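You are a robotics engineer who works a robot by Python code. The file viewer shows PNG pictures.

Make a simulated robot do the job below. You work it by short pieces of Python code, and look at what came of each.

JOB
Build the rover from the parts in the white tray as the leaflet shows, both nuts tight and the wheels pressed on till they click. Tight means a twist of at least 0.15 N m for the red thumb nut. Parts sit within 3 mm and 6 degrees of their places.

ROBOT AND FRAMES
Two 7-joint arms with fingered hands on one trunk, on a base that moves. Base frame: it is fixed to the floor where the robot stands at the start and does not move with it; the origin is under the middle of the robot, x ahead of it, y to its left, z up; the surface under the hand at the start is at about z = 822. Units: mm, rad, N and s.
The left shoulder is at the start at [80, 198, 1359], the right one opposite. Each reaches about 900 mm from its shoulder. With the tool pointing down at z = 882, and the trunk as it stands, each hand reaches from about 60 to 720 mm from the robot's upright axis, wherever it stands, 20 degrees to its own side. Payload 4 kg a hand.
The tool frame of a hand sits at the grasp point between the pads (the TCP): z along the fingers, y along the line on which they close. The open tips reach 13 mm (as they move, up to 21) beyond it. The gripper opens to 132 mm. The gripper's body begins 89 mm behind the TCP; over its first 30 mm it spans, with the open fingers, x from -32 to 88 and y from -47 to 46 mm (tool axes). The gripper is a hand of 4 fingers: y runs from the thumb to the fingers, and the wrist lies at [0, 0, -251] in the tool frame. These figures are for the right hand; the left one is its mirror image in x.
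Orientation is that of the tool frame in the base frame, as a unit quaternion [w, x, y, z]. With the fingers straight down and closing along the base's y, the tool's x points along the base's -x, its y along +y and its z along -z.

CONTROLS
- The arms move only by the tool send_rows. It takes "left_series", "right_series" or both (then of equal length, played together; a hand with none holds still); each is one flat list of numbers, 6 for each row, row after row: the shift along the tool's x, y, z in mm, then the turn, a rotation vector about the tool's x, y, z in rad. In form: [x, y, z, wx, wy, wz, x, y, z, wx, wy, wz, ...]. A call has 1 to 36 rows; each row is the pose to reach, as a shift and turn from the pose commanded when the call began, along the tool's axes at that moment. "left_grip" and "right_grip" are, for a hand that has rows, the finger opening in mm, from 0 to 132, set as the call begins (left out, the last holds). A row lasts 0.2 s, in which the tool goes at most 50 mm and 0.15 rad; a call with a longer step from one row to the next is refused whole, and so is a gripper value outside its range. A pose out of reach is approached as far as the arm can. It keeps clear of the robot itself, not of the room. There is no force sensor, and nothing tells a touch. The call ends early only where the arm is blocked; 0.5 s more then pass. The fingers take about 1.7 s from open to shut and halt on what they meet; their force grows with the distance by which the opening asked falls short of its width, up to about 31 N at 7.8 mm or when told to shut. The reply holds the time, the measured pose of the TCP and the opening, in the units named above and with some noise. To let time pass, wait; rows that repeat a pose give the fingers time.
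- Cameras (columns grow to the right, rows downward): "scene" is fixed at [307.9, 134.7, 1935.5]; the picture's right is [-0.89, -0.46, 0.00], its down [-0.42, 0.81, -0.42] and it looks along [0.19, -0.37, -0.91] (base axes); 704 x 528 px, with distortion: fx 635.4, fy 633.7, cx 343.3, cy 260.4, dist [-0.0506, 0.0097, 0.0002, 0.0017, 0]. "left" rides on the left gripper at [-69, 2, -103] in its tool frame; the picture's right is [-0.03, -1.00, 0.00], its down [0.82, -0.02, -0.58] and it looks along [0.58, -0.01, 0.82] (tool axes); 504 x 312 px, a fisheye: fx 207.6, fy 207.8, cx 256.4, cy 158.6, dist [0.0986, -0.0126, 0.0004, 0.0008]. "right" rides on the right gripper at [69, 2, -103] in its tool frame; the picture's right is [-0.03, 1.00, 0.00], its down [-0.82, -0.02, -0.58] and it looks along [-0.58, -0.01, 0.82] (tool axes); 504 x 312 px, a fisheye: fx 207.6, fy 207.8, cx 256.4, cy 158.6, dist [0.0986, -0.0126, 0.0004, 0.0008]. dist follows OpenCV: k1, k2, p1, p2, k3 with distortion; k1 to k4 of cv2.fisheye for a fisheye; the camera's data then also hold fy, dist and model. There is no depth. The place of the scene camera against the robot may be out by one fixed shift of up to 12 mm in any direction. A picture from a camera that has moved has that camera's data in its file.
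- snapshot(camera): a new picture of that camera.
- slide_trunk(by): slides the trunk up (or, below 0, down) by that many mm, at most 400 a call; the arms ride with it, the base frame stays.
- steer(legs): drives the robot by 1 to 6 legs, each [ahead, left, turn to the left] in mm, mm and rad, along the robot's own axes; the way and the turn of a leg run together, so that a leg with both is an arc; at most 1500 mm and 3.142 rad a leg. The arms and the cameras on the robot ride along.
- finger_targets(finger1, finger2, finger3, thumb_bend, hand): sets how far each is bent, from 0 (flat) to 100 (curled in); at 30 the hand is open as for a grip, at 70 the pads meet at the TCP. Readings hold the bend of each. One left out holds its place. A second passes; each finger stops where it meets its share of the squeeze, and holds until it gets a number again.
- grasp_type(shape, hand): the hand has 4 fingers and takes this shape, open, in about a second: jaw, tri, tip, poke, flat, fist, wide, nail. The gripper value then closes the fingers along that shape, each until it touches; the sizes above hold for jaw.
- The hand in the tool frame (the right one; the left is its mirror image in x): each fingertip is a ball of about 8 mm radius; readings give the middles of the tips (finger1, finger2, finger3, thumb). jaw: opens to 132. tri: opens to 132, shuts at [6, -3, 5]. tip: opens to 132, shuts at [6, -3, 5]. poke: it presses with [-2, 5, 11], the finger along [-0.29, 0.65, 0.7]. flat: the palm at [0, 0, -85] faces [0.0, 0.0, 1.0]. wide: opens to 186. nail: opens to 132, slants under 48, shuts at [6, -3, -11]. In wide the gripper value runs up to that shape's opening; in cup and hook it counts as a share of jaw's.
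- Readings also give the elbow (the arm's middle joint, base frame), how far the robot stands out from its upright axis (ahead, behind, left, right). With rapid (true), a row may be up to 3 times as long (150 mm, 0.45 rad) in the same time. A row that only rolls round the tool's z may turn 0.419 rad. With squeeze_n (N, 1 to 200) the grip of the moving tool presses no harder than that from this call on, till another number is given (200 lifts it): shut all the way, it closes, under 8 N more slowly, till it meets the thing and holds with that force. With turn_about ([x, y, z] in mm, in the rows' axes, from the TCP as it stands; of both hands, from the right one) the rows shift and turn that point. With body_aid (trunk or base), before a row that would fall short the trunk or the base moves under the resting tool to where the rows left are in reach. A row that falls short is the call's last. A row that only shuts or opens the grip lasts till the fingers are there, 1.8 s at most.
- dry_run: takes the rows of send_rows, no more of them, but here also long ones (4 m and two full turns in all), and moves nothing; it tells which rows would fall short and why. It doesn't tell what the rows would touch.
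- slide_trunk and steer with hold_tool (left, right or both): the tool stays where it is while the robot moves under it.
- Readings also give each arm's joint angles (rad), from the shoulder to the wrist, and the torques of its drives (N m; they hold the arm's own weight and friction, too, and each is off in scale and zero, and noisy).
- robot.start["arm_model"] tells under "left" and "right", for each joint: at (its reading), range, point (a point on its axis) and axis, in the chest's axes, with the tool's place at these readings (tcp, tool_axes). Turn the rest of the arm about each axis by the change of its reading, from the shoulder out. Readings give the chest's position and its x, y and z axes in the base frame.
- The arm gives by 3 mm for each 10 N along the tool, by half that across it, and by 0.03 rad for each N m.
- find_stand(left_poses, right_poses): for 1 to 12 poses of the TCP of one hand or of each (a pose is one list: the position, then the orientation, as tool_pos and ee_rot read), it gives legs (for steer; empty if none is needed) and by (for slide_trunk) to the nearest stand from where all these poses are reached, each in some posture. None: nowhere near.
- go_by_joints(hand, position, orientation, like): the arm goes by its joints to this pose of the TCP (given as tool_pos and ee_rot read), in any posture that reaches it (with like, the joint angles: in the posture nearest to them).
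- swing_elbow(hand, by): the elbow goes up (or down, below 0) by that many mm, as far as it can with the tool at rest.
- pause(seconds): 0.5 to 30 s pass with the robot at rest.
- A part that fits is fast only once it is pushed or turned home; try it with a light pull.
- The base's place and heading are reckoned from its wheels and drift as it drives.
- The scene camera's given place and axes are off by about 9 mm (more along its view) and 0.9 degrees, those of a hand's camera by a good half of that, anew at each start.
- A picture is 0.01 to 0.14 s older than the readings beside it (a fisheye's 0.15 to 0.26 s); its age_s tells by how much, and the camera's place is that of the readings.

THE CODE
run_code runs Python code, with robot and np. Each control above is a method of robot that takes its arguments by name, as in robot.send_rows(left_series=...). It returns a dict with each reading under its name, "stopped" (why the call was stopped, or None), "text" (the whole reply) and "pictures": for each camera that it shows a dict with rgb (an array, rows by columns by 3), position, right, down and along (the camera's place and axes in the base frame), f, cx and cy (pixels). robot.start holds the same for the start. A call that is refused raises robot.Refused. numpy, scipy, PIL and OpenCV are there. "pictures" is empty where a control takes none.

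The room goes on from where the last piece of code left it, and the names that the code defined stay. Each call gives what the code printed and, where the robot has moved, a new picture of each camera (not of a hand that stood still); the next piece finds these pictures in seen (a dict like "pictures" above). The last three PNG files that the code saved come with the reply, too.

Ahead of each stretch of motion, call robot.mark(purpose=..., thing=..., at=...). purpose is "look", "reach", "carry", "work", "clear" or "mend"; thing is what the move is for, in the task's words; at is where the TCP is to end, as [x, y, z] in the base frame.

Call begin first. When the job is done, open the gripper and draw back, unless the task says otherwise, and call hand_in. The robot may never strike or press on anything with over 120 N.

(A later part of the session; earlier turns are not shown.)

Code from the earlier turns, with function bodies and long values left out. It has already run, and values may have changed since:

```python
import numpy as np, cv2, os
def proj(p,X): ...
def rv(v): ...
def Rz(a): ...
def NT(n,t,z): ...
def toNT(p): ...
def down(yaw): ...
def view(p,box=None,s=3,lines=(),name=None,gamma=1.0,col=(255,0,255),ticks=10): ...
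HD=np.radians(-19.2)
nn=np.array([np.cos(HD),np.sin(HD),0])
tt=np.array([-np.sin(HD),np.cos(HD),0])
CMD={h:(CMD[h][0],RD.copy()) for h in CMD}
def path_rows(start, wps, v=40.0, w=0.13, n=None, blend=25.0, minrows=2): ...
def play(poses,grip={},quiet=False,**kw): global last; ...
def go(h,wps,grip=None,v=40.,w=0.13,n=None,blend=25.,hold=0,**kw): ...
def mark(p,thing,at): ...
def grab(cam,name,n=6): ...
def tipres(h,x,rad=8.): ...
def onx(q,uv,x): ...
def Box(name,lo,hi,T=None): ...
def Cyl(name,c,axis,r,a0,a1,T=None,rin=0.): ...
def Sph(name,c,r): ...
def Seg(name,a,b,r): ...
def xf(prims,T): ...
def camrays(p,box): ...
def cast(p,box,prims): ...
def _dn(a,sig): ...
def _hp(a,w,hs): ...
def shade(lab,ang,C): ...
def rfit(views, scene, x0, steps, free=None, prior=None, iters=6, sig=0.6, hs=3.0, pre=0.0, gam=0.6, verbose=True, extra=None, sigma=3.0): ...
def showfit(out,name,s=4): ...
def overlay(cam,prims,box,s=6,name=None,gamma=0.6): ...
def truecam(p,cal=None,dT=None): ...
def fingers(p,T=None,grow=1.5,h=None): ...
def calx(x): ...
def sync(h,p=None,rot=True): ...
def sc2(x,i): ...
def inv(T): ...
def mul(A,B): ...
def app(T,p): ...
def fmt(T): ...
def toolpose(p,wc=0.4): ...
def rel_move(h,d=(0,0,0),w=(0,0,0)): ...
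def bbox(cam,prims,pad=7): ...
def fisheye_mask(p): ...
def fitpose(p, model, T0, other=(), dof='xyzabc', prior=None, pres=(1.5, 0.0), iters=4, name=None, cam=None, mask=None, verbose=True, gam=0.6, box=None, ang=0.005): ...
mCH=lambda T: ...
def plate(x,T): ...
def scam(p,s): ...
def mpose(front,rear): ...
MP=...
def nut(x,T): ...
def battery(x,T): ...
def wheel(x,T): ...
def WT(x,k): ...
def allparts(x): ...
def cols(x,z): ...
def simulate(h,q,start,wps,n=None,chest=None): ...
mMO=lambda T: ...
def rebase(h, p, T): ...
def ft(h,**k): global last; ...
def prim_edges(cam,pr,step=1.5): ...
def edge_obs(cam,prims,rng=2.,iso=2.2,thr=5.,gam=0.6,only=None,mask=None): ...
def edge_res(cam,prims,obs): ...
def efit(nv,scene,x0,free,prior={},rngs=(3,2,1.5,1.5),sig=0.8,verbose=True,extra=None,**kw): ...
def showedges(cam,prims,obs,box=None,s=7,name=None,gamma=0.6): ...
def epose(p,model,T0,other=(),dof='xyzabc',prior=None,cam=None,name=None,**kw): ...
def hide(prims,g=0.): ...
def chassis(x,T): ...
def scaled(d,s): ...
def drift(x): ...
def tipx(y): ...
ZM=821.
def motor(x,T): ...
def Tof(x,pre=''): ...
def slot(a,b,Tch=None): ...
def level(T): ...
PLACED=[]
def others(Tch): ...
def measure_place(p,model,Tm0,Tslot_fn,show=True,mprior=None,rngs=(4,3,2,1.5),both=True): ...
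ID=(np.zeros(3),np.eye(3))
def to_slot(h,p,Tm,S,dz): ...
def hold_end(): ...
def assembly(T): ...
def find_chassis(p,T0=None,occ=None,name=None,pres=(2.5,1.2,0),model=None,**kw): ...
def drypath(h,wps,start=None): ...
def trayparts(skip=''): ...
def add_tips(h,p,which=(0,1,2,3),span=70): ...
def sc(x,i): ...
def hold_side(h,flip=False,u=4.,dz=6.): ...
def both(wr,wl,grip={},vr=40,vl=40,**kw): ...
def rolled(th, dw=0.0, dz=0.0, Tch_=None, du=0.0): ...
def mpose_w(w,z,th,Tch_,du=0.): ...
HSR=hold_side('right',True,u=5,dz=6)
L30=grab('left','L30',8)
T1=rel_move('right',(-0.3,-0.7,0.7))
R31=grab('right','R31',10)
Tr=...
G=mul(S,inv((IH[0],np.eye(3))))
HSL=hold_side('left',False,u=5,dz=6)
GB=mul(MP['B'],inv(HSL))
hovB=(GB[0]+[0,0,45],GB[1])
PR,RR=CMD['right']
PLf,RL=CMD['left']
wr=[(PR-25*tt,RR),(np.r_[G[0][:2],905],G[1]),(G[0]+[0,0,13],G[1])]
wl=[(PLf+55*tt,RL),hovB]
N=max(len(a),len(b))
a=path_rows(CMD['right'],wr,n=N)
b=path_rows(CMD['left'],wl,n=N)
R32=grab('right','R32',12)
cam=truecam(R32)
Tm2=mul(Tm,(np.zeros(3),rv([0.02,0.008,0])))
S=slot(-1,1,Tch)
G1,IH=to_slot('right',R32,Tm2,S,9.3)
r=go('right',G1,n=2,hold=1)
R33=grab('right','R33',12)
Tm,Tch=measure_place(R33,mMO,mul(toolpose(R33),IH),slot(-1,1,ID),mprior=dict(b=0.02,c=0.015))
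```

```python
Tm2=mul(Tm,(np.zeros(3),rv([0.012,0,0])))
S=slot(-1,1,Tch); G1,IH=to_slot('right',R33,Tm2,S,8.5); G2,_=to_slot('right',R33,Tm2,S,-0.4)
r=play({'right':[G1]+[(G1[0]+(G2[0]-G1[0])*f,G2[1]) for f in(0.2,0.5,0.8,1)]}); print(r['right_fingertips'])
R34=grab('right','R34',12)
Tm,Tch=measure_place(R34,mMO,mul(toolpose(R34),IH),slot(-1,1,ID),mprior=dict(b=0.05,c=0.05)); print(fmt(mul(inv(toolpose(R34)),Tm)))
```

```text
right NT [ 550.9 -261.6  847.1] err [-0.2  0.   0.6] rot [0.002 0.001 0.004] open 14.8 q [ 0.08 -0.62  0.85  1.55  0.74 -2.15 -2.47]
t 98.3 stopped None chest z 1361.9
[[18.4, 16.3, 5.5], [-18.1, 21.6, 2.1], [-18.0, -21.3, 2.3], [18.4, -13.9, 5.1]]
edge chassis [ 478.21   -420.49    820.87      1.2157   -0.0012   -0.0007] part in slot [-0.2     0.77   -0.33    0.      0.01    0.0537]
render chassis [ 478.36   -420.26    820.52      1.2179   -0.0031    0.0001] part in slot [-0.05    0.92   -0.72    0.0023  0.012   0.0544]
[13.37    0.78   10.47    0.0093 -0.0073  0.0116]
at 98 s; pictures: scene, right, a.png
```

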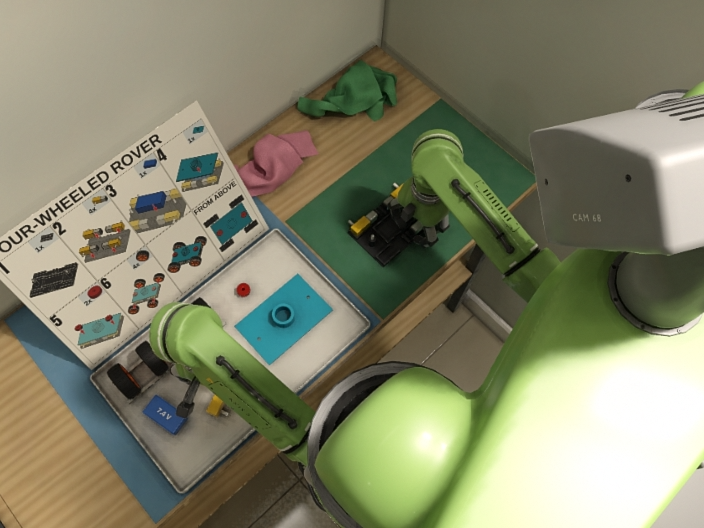

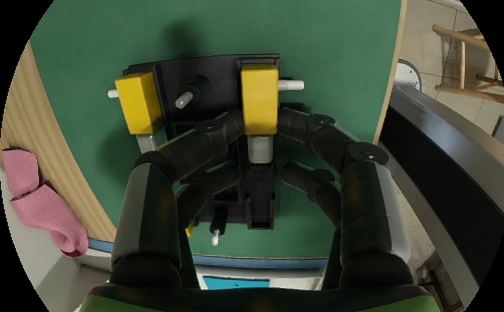

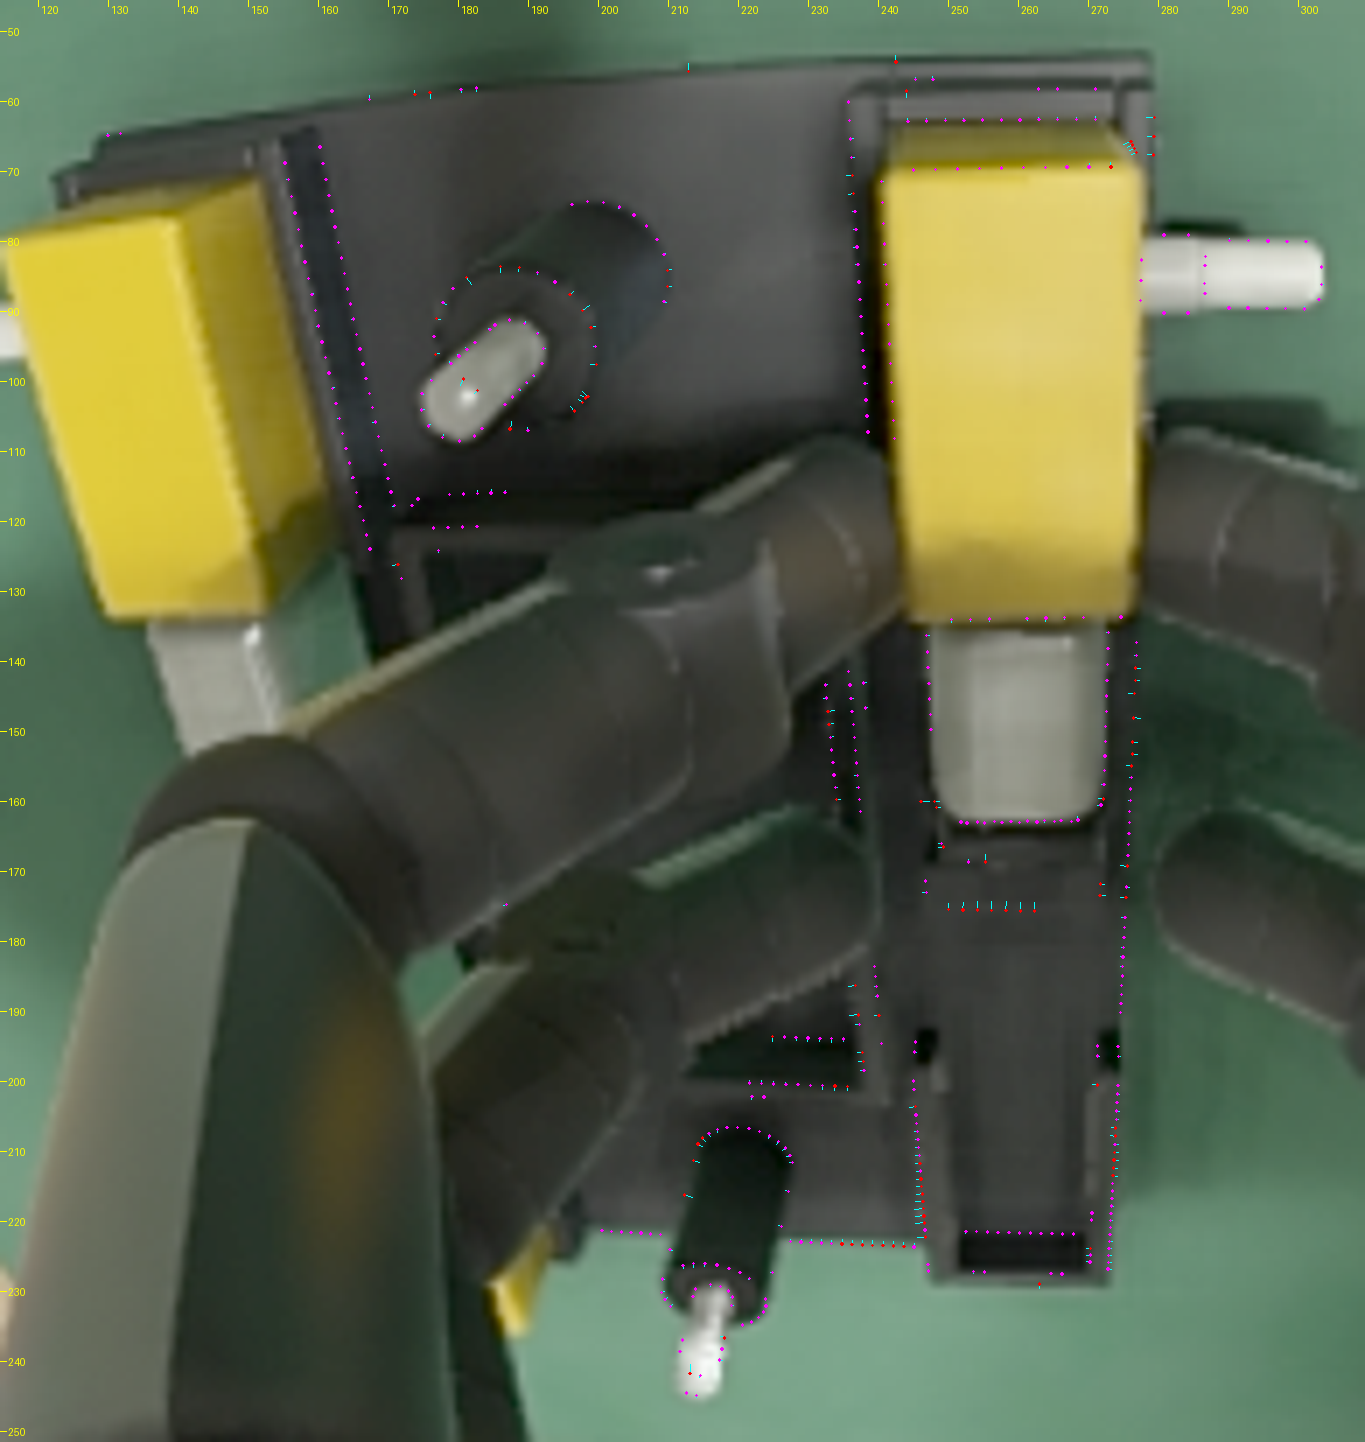

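```python
P0,Ra=CMD['right']; WAITR=(NT(590,-385,915),down(HD+np.pi/2)); mark('clear','motor',WAITR[0])
r=play({'right':[(P0,Ra)]*3,'left':[CMD['left']]*3},{'right':30,'left':30},quiet=True); print(r['right_fingertips'],r['left_fingertips'])
L35=grab('left','L35',10)
Tm=epose(L35,mMO,MP['B'],fingers(L35),dof='xyza',prior=dict(z=0.7),iso=1.8,rngs=(4,3,2,1.5),name='b.png'); print(fmt(Tm),fmt(MP['B']))
GL=rebase('left',L35,mul(Tm,inv(HSL)))
wr=[(P0+[0,0,62],Ra),WAITR]; drypath('right',wr)
mark('reach','motor',GL[0])
r=both(wr,[(GL[0]+[0,0,22],GL[1]),GL],vl=14)
R36=grab('right','R36',10); L36=grab('left','L36',10)
PLACED.append((mMO,slot(-1,1,ID)))
Tch=find_chassis(R36); print(fmt(Tch)); overlay(truecam(R36),assembly(Tch),(170,80,350,230),7,'a.png')
Tm=epose(L36,mMO,mul(toolpose(L36),HSL),fingers(L36,grow=0),iso=1.8,rngs=(4,3,2,1.5),prior=dict(b=0.01,c=0.01),name='c.png'); print(fmt(mul(inv(toolpose(L36)),Tm)),fmt(HSL))
```

```text
[[18.2, 23.1, 5.2], [-18.5, 21.8, 5.4], [-18.0, -22.7, 4.9], [18.6, -23.0, 4.5]] [[-18.1, 23.0, 5.0], [19.0, 23.3, 4.5], [17.5, -22.7, 4.6], [-19.1, -23.4, 5.3]]
edge rms [(121, 0.33)] x=2.468±0.17  y=2.425±0.1  z=-0.6064±0.45  a=-0.05948±0.0048
[599.36    27.62   834.89     1.6546   0.       0.    ] [602.11    25.52   835.5      1.7141   0.       0.    ]
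7 every row is in reach
right NT [ 590.2 -386.3  914.8] err [ 0.2 -1.3 -0.2] rot [ 0.003  0.002 -0.001] open 30.1 q [ 0.43 -0.39  1.03  1.29  0.99 -2.5  -2.58]
left NT [561.4 211.  846.5] err [-0.7 -1.3  0.9] rot [ 0.001 -0.    -0.001] open 29.3 q [ 0.17 -0.14  0.1   1.97  0.97 -2.49 -1.91]
t 101.9 stopped None chest z 1362.0
rms [10.1] laststep 0.12 x=-4.577±0.11  y=-3.028±0.029  z=0.2567±0.089  a=-0.005312±0.00048  b=0.001405±0.00077  c=-0.005217±0.00067
[ 478.39   -423.09    821.26      1.2168   -0.0052    0.0014]
edge rms [(159, 0.32)] x=-1.481±0.14  y=-0.7318±0.11  z=-1.152±0.29  a=-0.0008212±0.0033  b=0.001461±0.0083  c=0.001556±0.0064
[-11.52    -0.73    12.15    -3.1408  -0.0016  -3.1401] [-13.       0.      11.       3.1416   0.       3.1416]
at 102 s; pictures: scene, right, left, b.png, a.png, c.png
```

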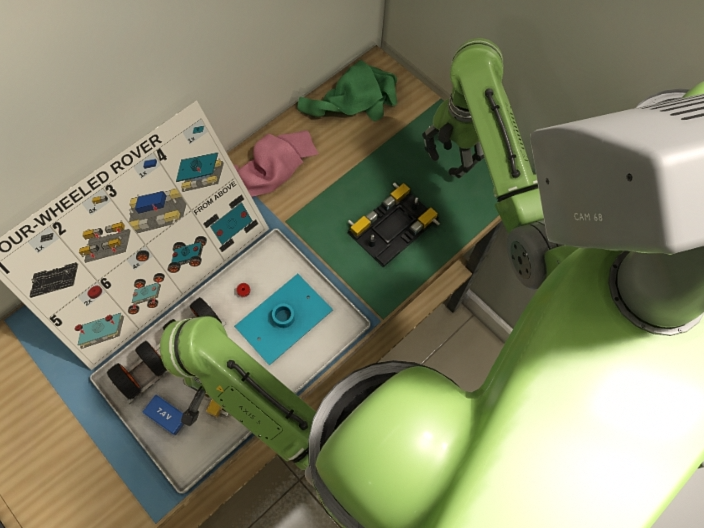

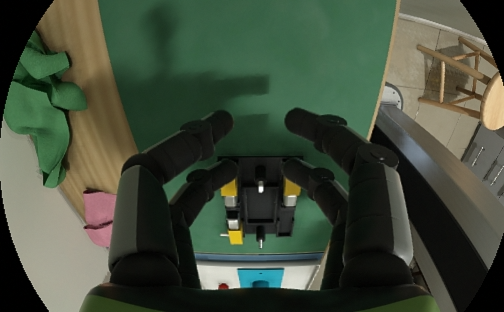

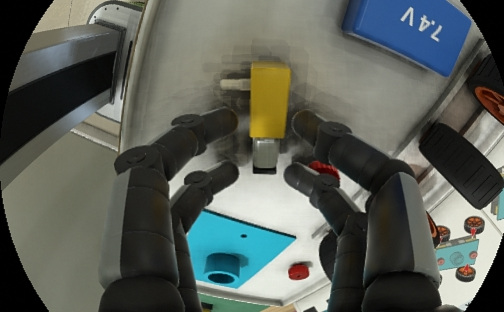

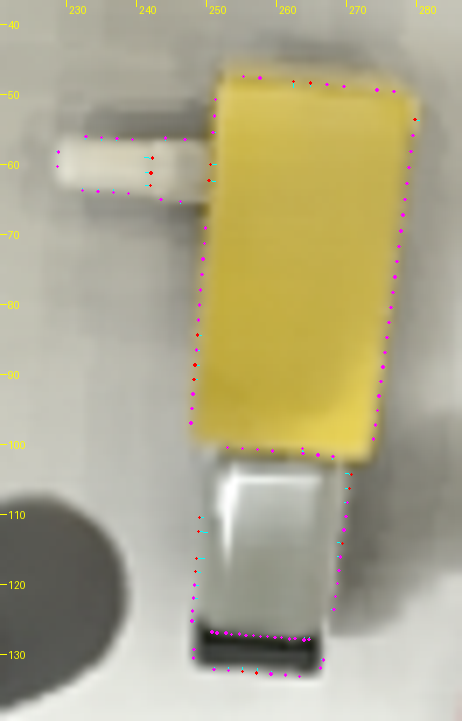

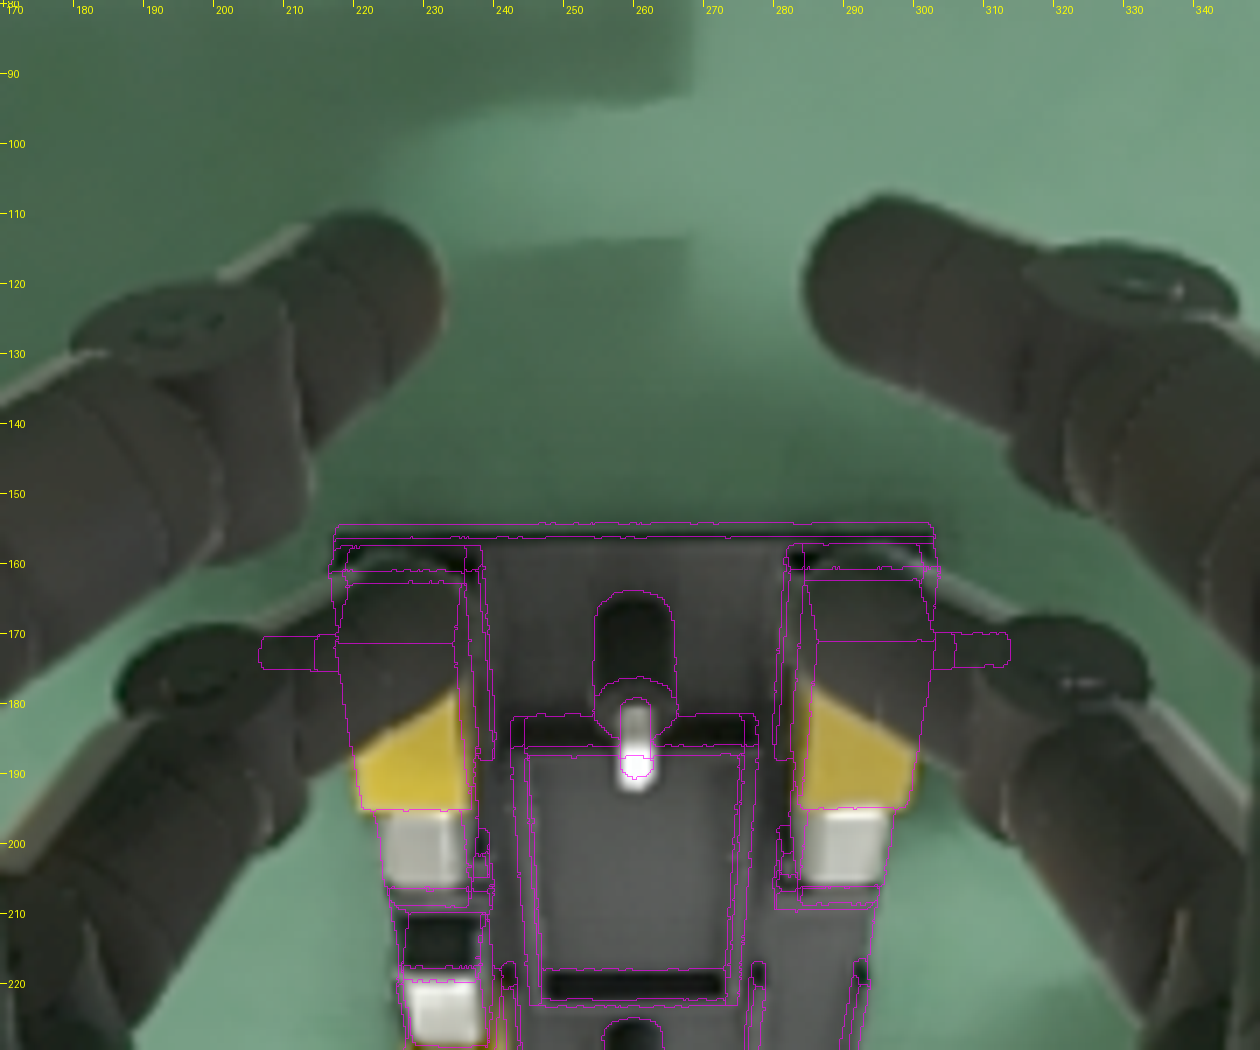

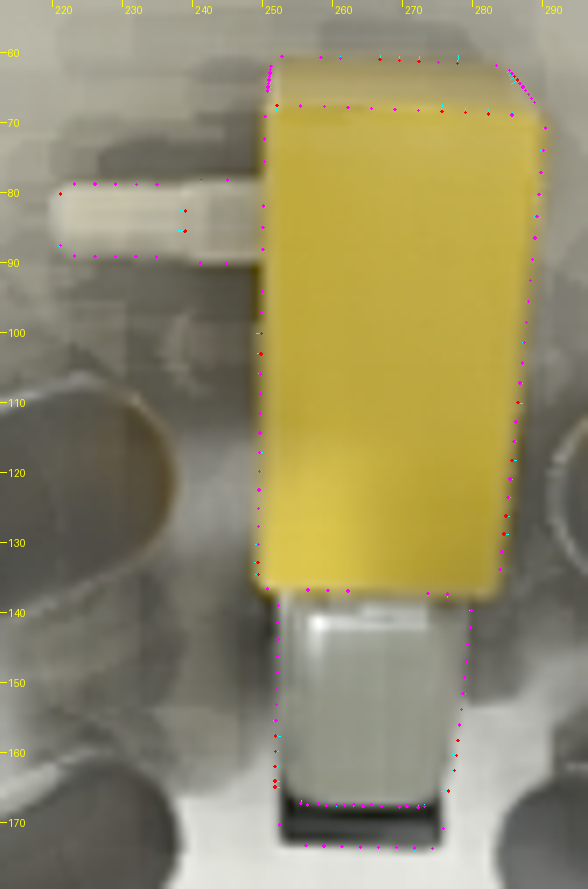

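```python
T1=rel_move('left',(2.0,-0.7,0.3))
r=play({'left':[T1]*4},{'left':14},squeeze_n=14); print(r['left_fingertips'],r['left_bend'])
r=ft('left',finger2=61,finger3=61)
L37=grab('left','L37',10)
Tm=epose(L37,mMO,mul(toolpose(L37),HSL),fingers(L37,grow=0),iso=1.8,rngs=(5,4,3,2,1.5),prior=dict(b=0.03,c=0.03),name='c.png'); IH=mul(inv(toolpose(L37)),Tm); print(fmt(IH),fmt(HSL))
```

```text
left NT [562.6 209.5 847.2] err [-1.  -1.3  1.9] rot [ 0.002  0.001 -0.001] open 14.7 q [ 0.16 -0.14  0.1   1.96  0.97 -2.49 -1.91]
t 103.1 stopped None chest z 1362.0
[[-17.5, 14.8, 3.9], [18.1, 7.0, 1.9], [18.2, -5.6, 0.0], [-19.3, -14.4, 5.2]] [66.0, 71.0, 72.0, 65.0]
tips [[-17.9, 15.4, 5.2], [18.3, 22.2, 2.5], [18.2, -22.0, 3.4], [-19.3, -14.4, 5.2]] bend [66.0, 62.0, 62.0, 65.0] t 104.4 None
edge rms [(143, 0.32)] x=0.5031±0.12  y=0.3058±0.15  z=0.5143±0.27  a=0.02559±0.0033  b=-0.0006648±0.014  c=0.001765±0.007
[-13.5      0.31    10.49     3.116   -0.0018   3.141 ] [-13.       0.      11.       3.1416   0.       3.1416]
at 104 s; pictures: scene, left, c.png
```

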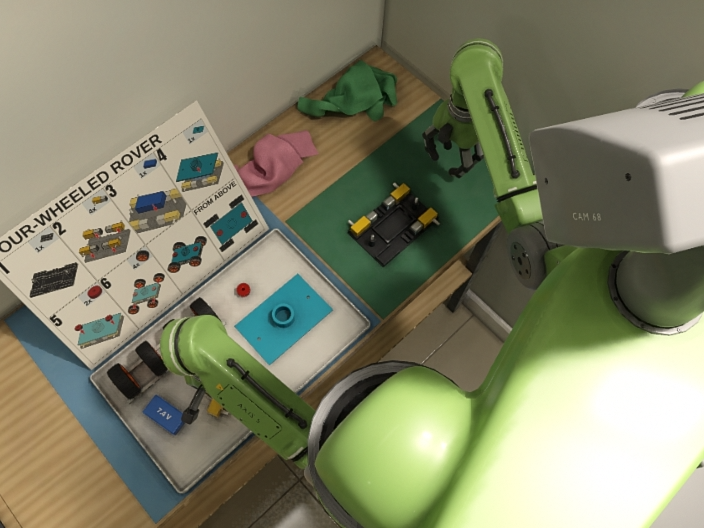

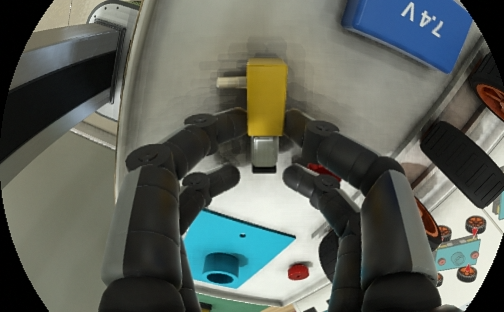

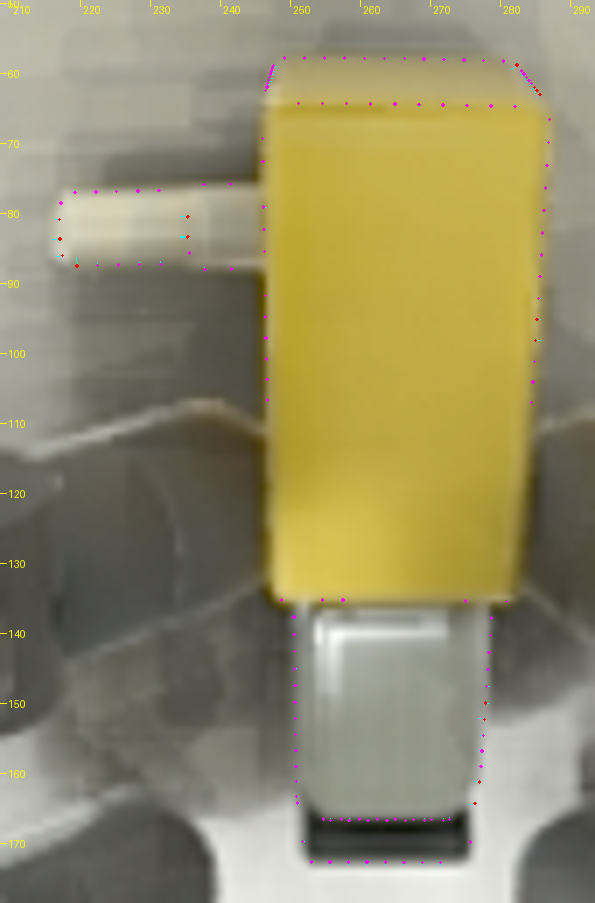

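```python
TC=(np.array([477.7,-419.5,ZM]),Rz(1.218))
G=mul(slot(1,1),inv((IH[0],Rz(fmt(IH)[3])@np.diag([1,-1,-1.])))); print(toNT(G[0]),fmt(G))
P0,Ra=CMD['left']; wl=[(np.r_[P0[:2],905],Ra),(np.r_[G[0][:2],905],G[1]),(G[0]+[0,0,14],G[1])]
rr=drypath('left',wl+[G])
if 'every row' in rr['text']:
    mark('carry','motor',G[0])
    r=go('left',wl,v=38,blend=22); print(r['left_fingertips'])
    L38=grab('left','L38',12)
    Tm,Tch=measure_place(L38,mMO,mul(toolpose(L38),IH),slot(1,1,ID),rngs=(4,3,2,1.5)); print(fmt(mul(inv(toolpose(L38)),Tm)))
```

```text
[ 551.6129618  -215.99771782  846.4857378 ] [ 449.9    -385.39    846.49     -1.9492    0.       -3.1416]
16 every row is in reach
left NT [ 551.3 -218.   860.6] err [-0.3 -2.   0.1] rot [ 0.007 -0.003 -0.001] open 15.8 q [-0.92  0.3   0.27  1.23  0.81 -2.26 -1.45]
t 108.3 stopped None chest z 1362.1
[[-17.9, 15.4, 5.2], [18.3, 22.2, 2.5], [18.5, -24.4, 3.5], [-19.3, -14.4, 5.2]]
edge chassis [ 477.92   -418.81    820.38      1.2264   -0.0066   -0.0002] part in slot [-2.03    0.33   14.45   -0.0178  0.0346  0.0111]
render chassis [ 477.92   -419.14    820.08      1.2255   -0.0047    0.    ] part in slot [-1.81    0.48   14.82   -0.0168  0.0326  0.011 ]
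[-13.44     0.56     9.95     3.1255  -0.0347  -3.13  ]
at 108 s; pictures: scene, left, a.png
```

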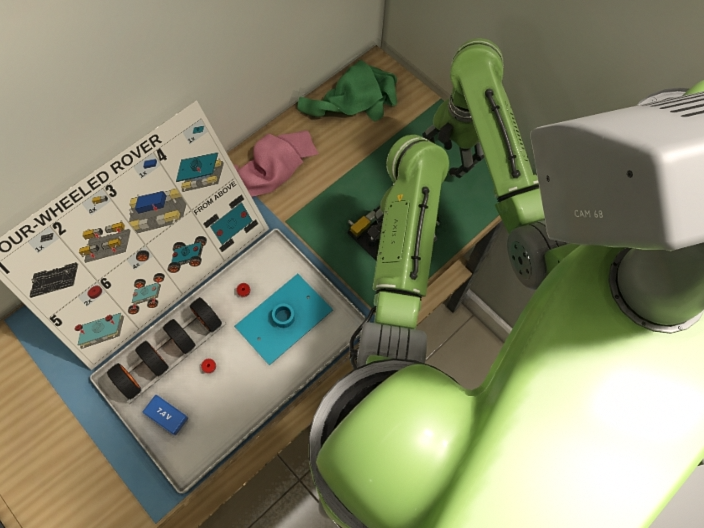

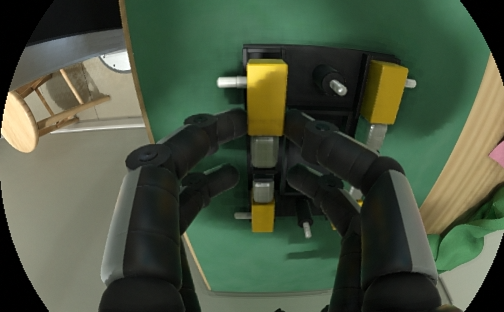

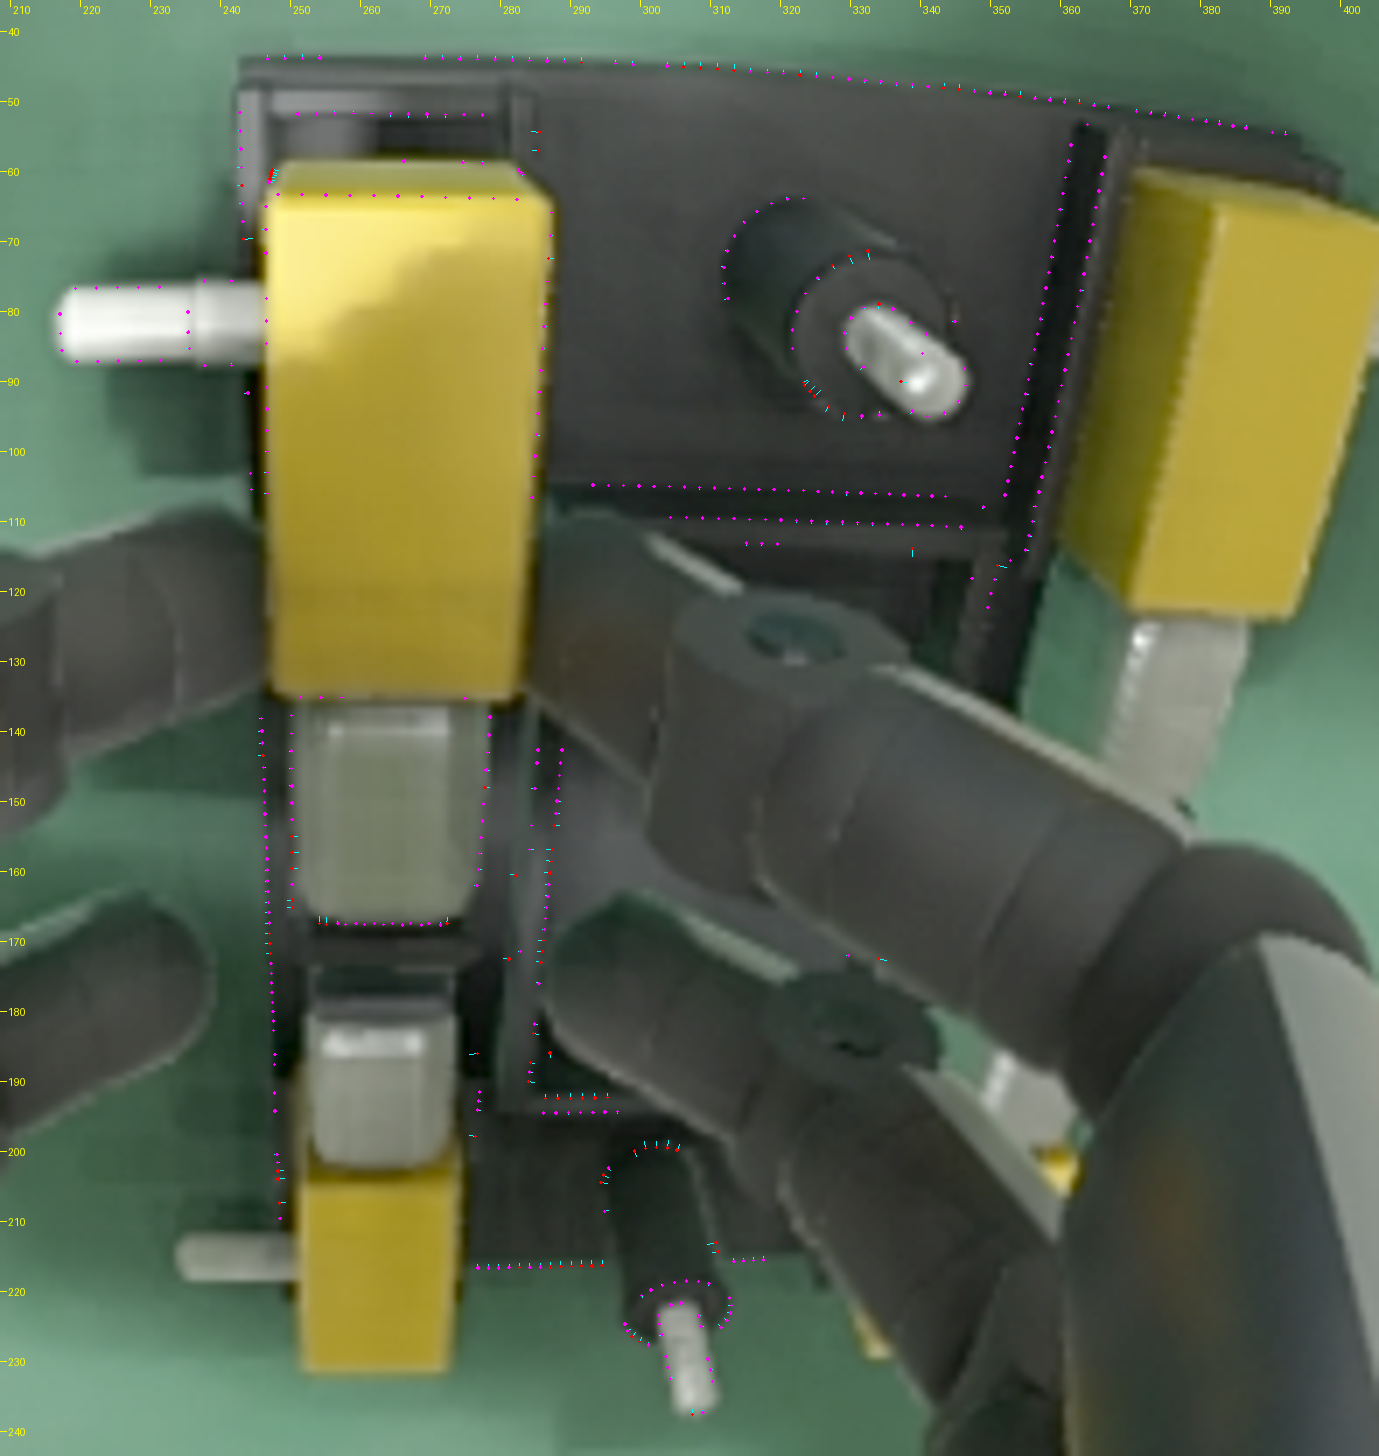

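```python
S=slot(1,1,Tch); G1,IH=to_slot('left',L38,Tm,S,9.3)
r=go('left',G1,n=2,hold=1)
L39=grab('left','L39',12)
Tm,Tch=measure_place(L39,mMO,mul(toolpose(L39),IH),slot(1,1,ID),mprior=dict(b=0.02,c=0.02)); print(fmt(mul(inv(toolpose(L39)),Tm)))
```

```text
left NT [ 551.  -214.6  853.8] err [-1.1 -0.3 -0.9] rot [-0.    -0.    -0.005] open 15.8 q [-0.92  0.31  0.26  1.21  0.78 -2.25 -1.44]
t 109.3 stopped None chest z 1362.1
edge chassis [ 478.     -418.12    819.71      1.2244   -0.0046   -0.0008] part in slot [ 0.06   -0.09    9.66   -0.0019  0.0095 -0.0051]
render chassis [ 477.91   -418.44    819.67      1.2252   -0.0038    0.0005] part in slot [ 0.4    -0.05    9.68   -0.0026  0.0087 -0.0064]
[-13.37     0.43     9.97     3.125   -0.0391  -3.1353]
at 109 s; pictures: scene, left, a.png
```

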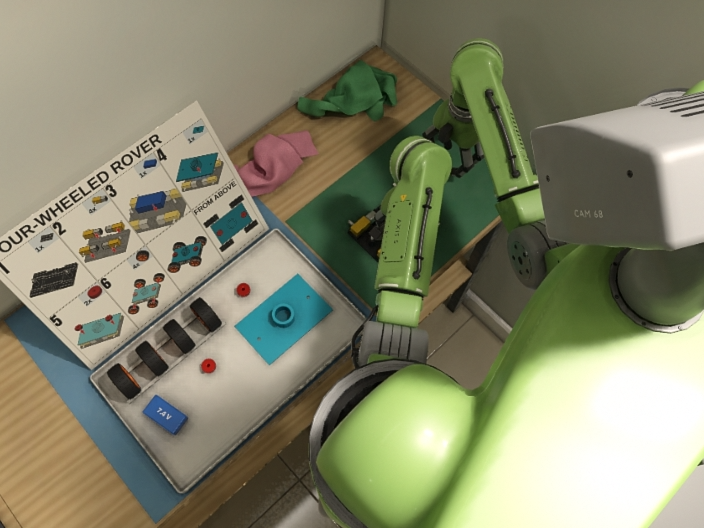

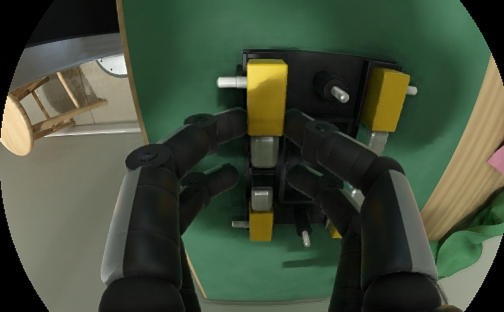

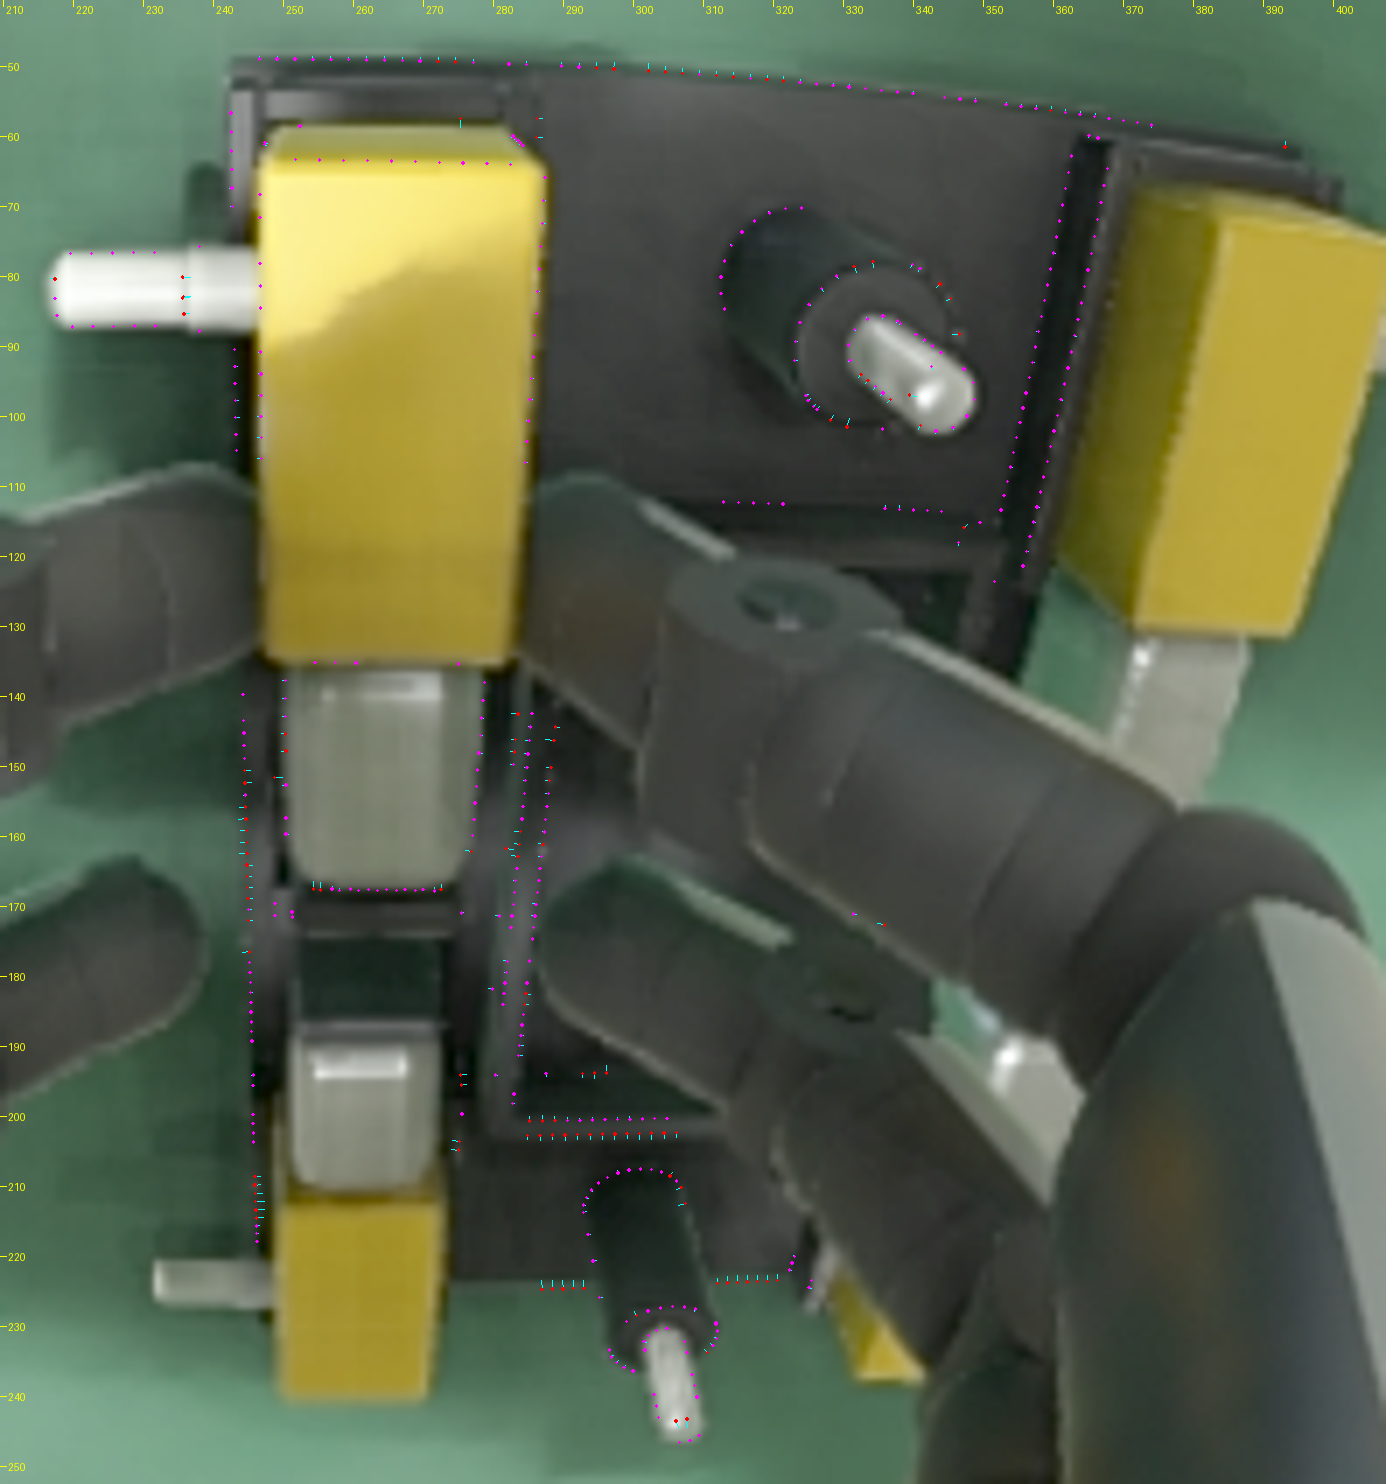

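```python
S=slot(1,1,Tch); G1,IH=to_slot('left',L39,Tm,S,8.); G2,_=to_slot('left',L39,Tm,S,-0.3)
r=play({'left':[G1]+[(G1[0]+(G2[0]-G1[0])*f,G2[1]) for f in(0.25,0.55,0.85,1)]}); print(r['left_fingertips'])
L40=grab('left','L40',12)
Tm,Tch=measure_place(L40,mMO,mul(toolpose(L40),IH),slot(1,1,ID),mprior=dict(b=0.05,c=0.05)); print(fmt(mul(inv(toolpose(L40)),Tm)))
```

```text
left NT [ 552.2 -216.4  847.3] err [ 0.  -1.8  2.7] rot [-0.    -0.001  0.003] open 15.7 q [-0.92  0.33  0.24  1.18  0.76 -2.22 -1.45]
t 110.4 stopped None chest z 1362.2
[[-18.1, 16.3, 5.3], [18.3, 22.2, 2.5], [18.5, -24.4, 3.5], [-19.4, -14.2, 4.6]]
edge chassis [ 478.33   -418.82    820.13      1.2256   -0.006    -0.001 ] part in slot [ 0.03    0.52    2.67    0.0069 -0.0104  0.0374]
render chassis [ 478.23   -419.14    820.18      1.2264   -0.0038    0.0002] part in slot [ 0.36    0.53    2.65    0.0061 -0.0126  0.0361]
[-13.7      1.18     9.55     3.125   -0.0257  -3.0993]
at 110 s; pictures: scene, left, a.png
```

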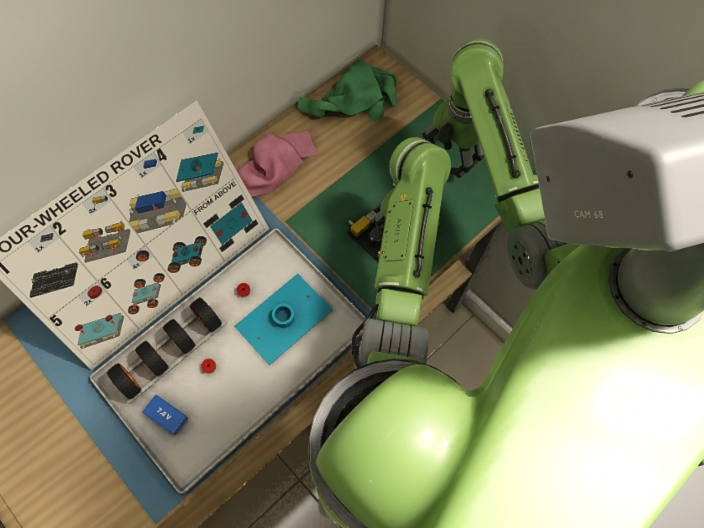

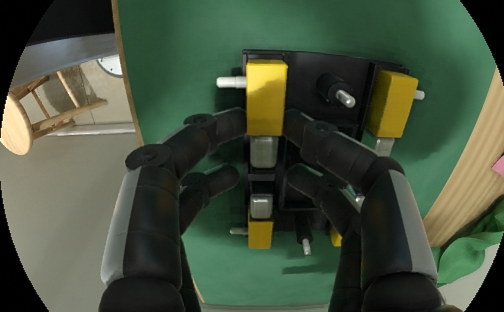

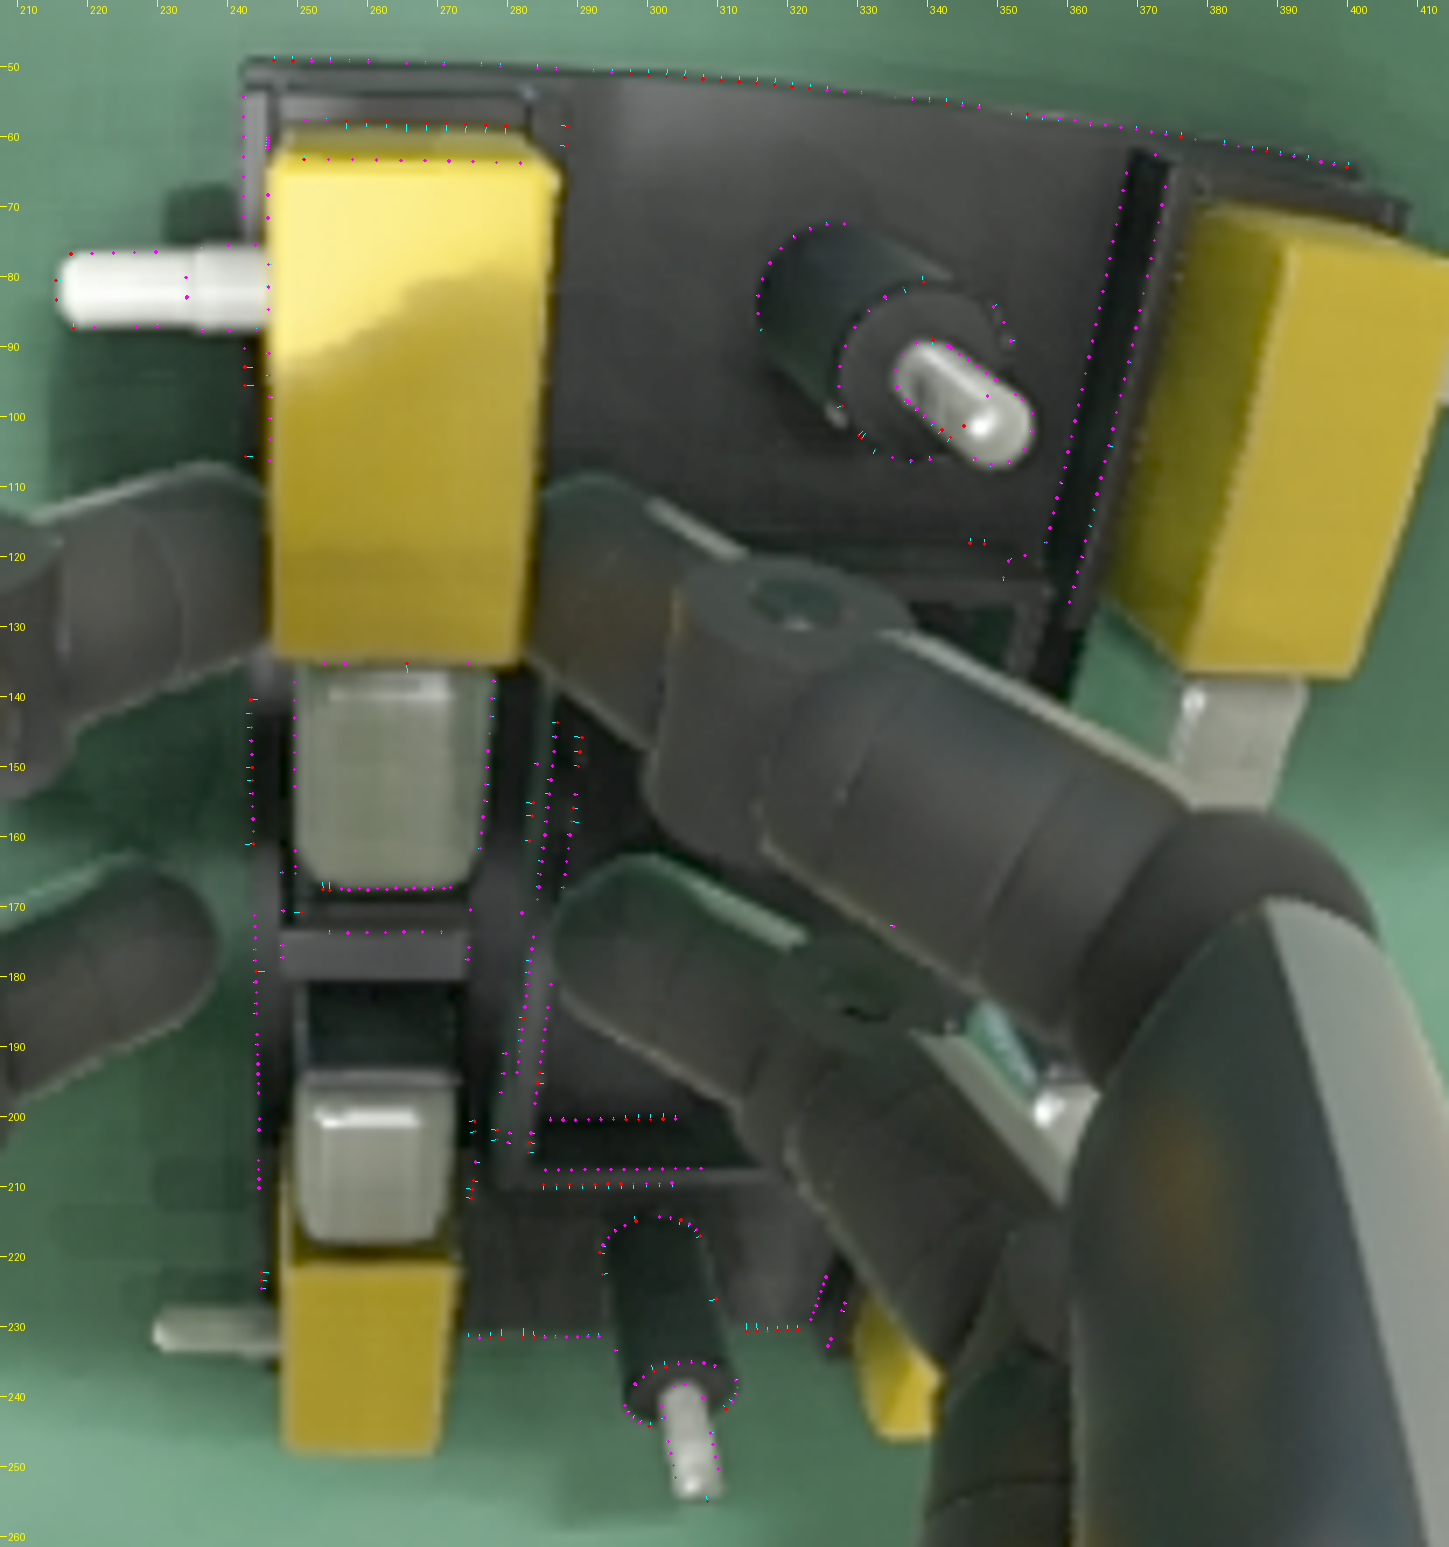

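```python
P0,Ra=CMD['left']; mark('clear','motor',P0+[0,0,65])
r=play({'left':[(P0+[0,0,1.],Ra)]},quiet=True)
r=play({'left':[(P0+[0,0,1.5],Ra)]*2},{'left':28},quiet=True); print(r['left_fingertips'])
r=go('left',[(P0+[0,0,40],Ra),(P0+[0,0,68]+30*nn,Ra)],v=30)
PLACED.append((mMO,slot(1,1,ID)))
L41=grab('left','L41',12); S41=grab('scene','S41',6)
Tch=find_chassis(L41,name='b.png'); print(fmt(Tch)); overlay(truecam(L41),assembly(Tch),(190,20,350,220),6,'a.png')
for a,b in((1,1),(1,-1),(-1,1),(-1,-1)):
    Tm=epose(L41,mMO,slot(a,b,Tch),fingers(L41)+hide(mCH(Tch)),iso=1.8,rngs=(2,1.5),verbose=False,prior=dict(z=2,b=0.05,c=0.05)); print(a,b,fmt(mul(inv(slot(a,b,Tch)),Tm)))
```

```text
[[-18.1, 18.5, 5.3], [18.6, 21.2, 2.2], [18.2, -22.6, 3.6], [-18.9, -15.8, 3.7]]
left NT [ 580.8 -217.5  914.7] err [-1.3 -2.9  2.1] rot [0.    0.002 0.002] open 29.5 q [-0.88  0.36  0.37  1.15  0.93 -2.47 -1.33]
t 113.2 stopped None chest z 1362.1
rms [9.5] laststep 0.14 x=0.3822±0.02  y=0.9959±0.022  z=1.057±0.039  a=0.007725±0.00025  b=-0.004024±0.00071  c=-0.006061±0.00052
[ 476.9    -418.8     822.06      1.2257   -0.006    -0.004 ]
1 1 [-0.09    0.46   -1.84    0.0009 -0.0147  0.0133]
1 -1 [ 0.33    0.18    0.48    0.0049 -0.0041  0.0067]
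-1 1 [ 0.91    0.05    0.27   -0.0076 -0.0244 -0.0039]
-1 -1 [-0.57   -0.67   -0.05    0.0163 -0.0122 -0.0226]
at 113 s; pictures: scene, left, b.png, a.png
```

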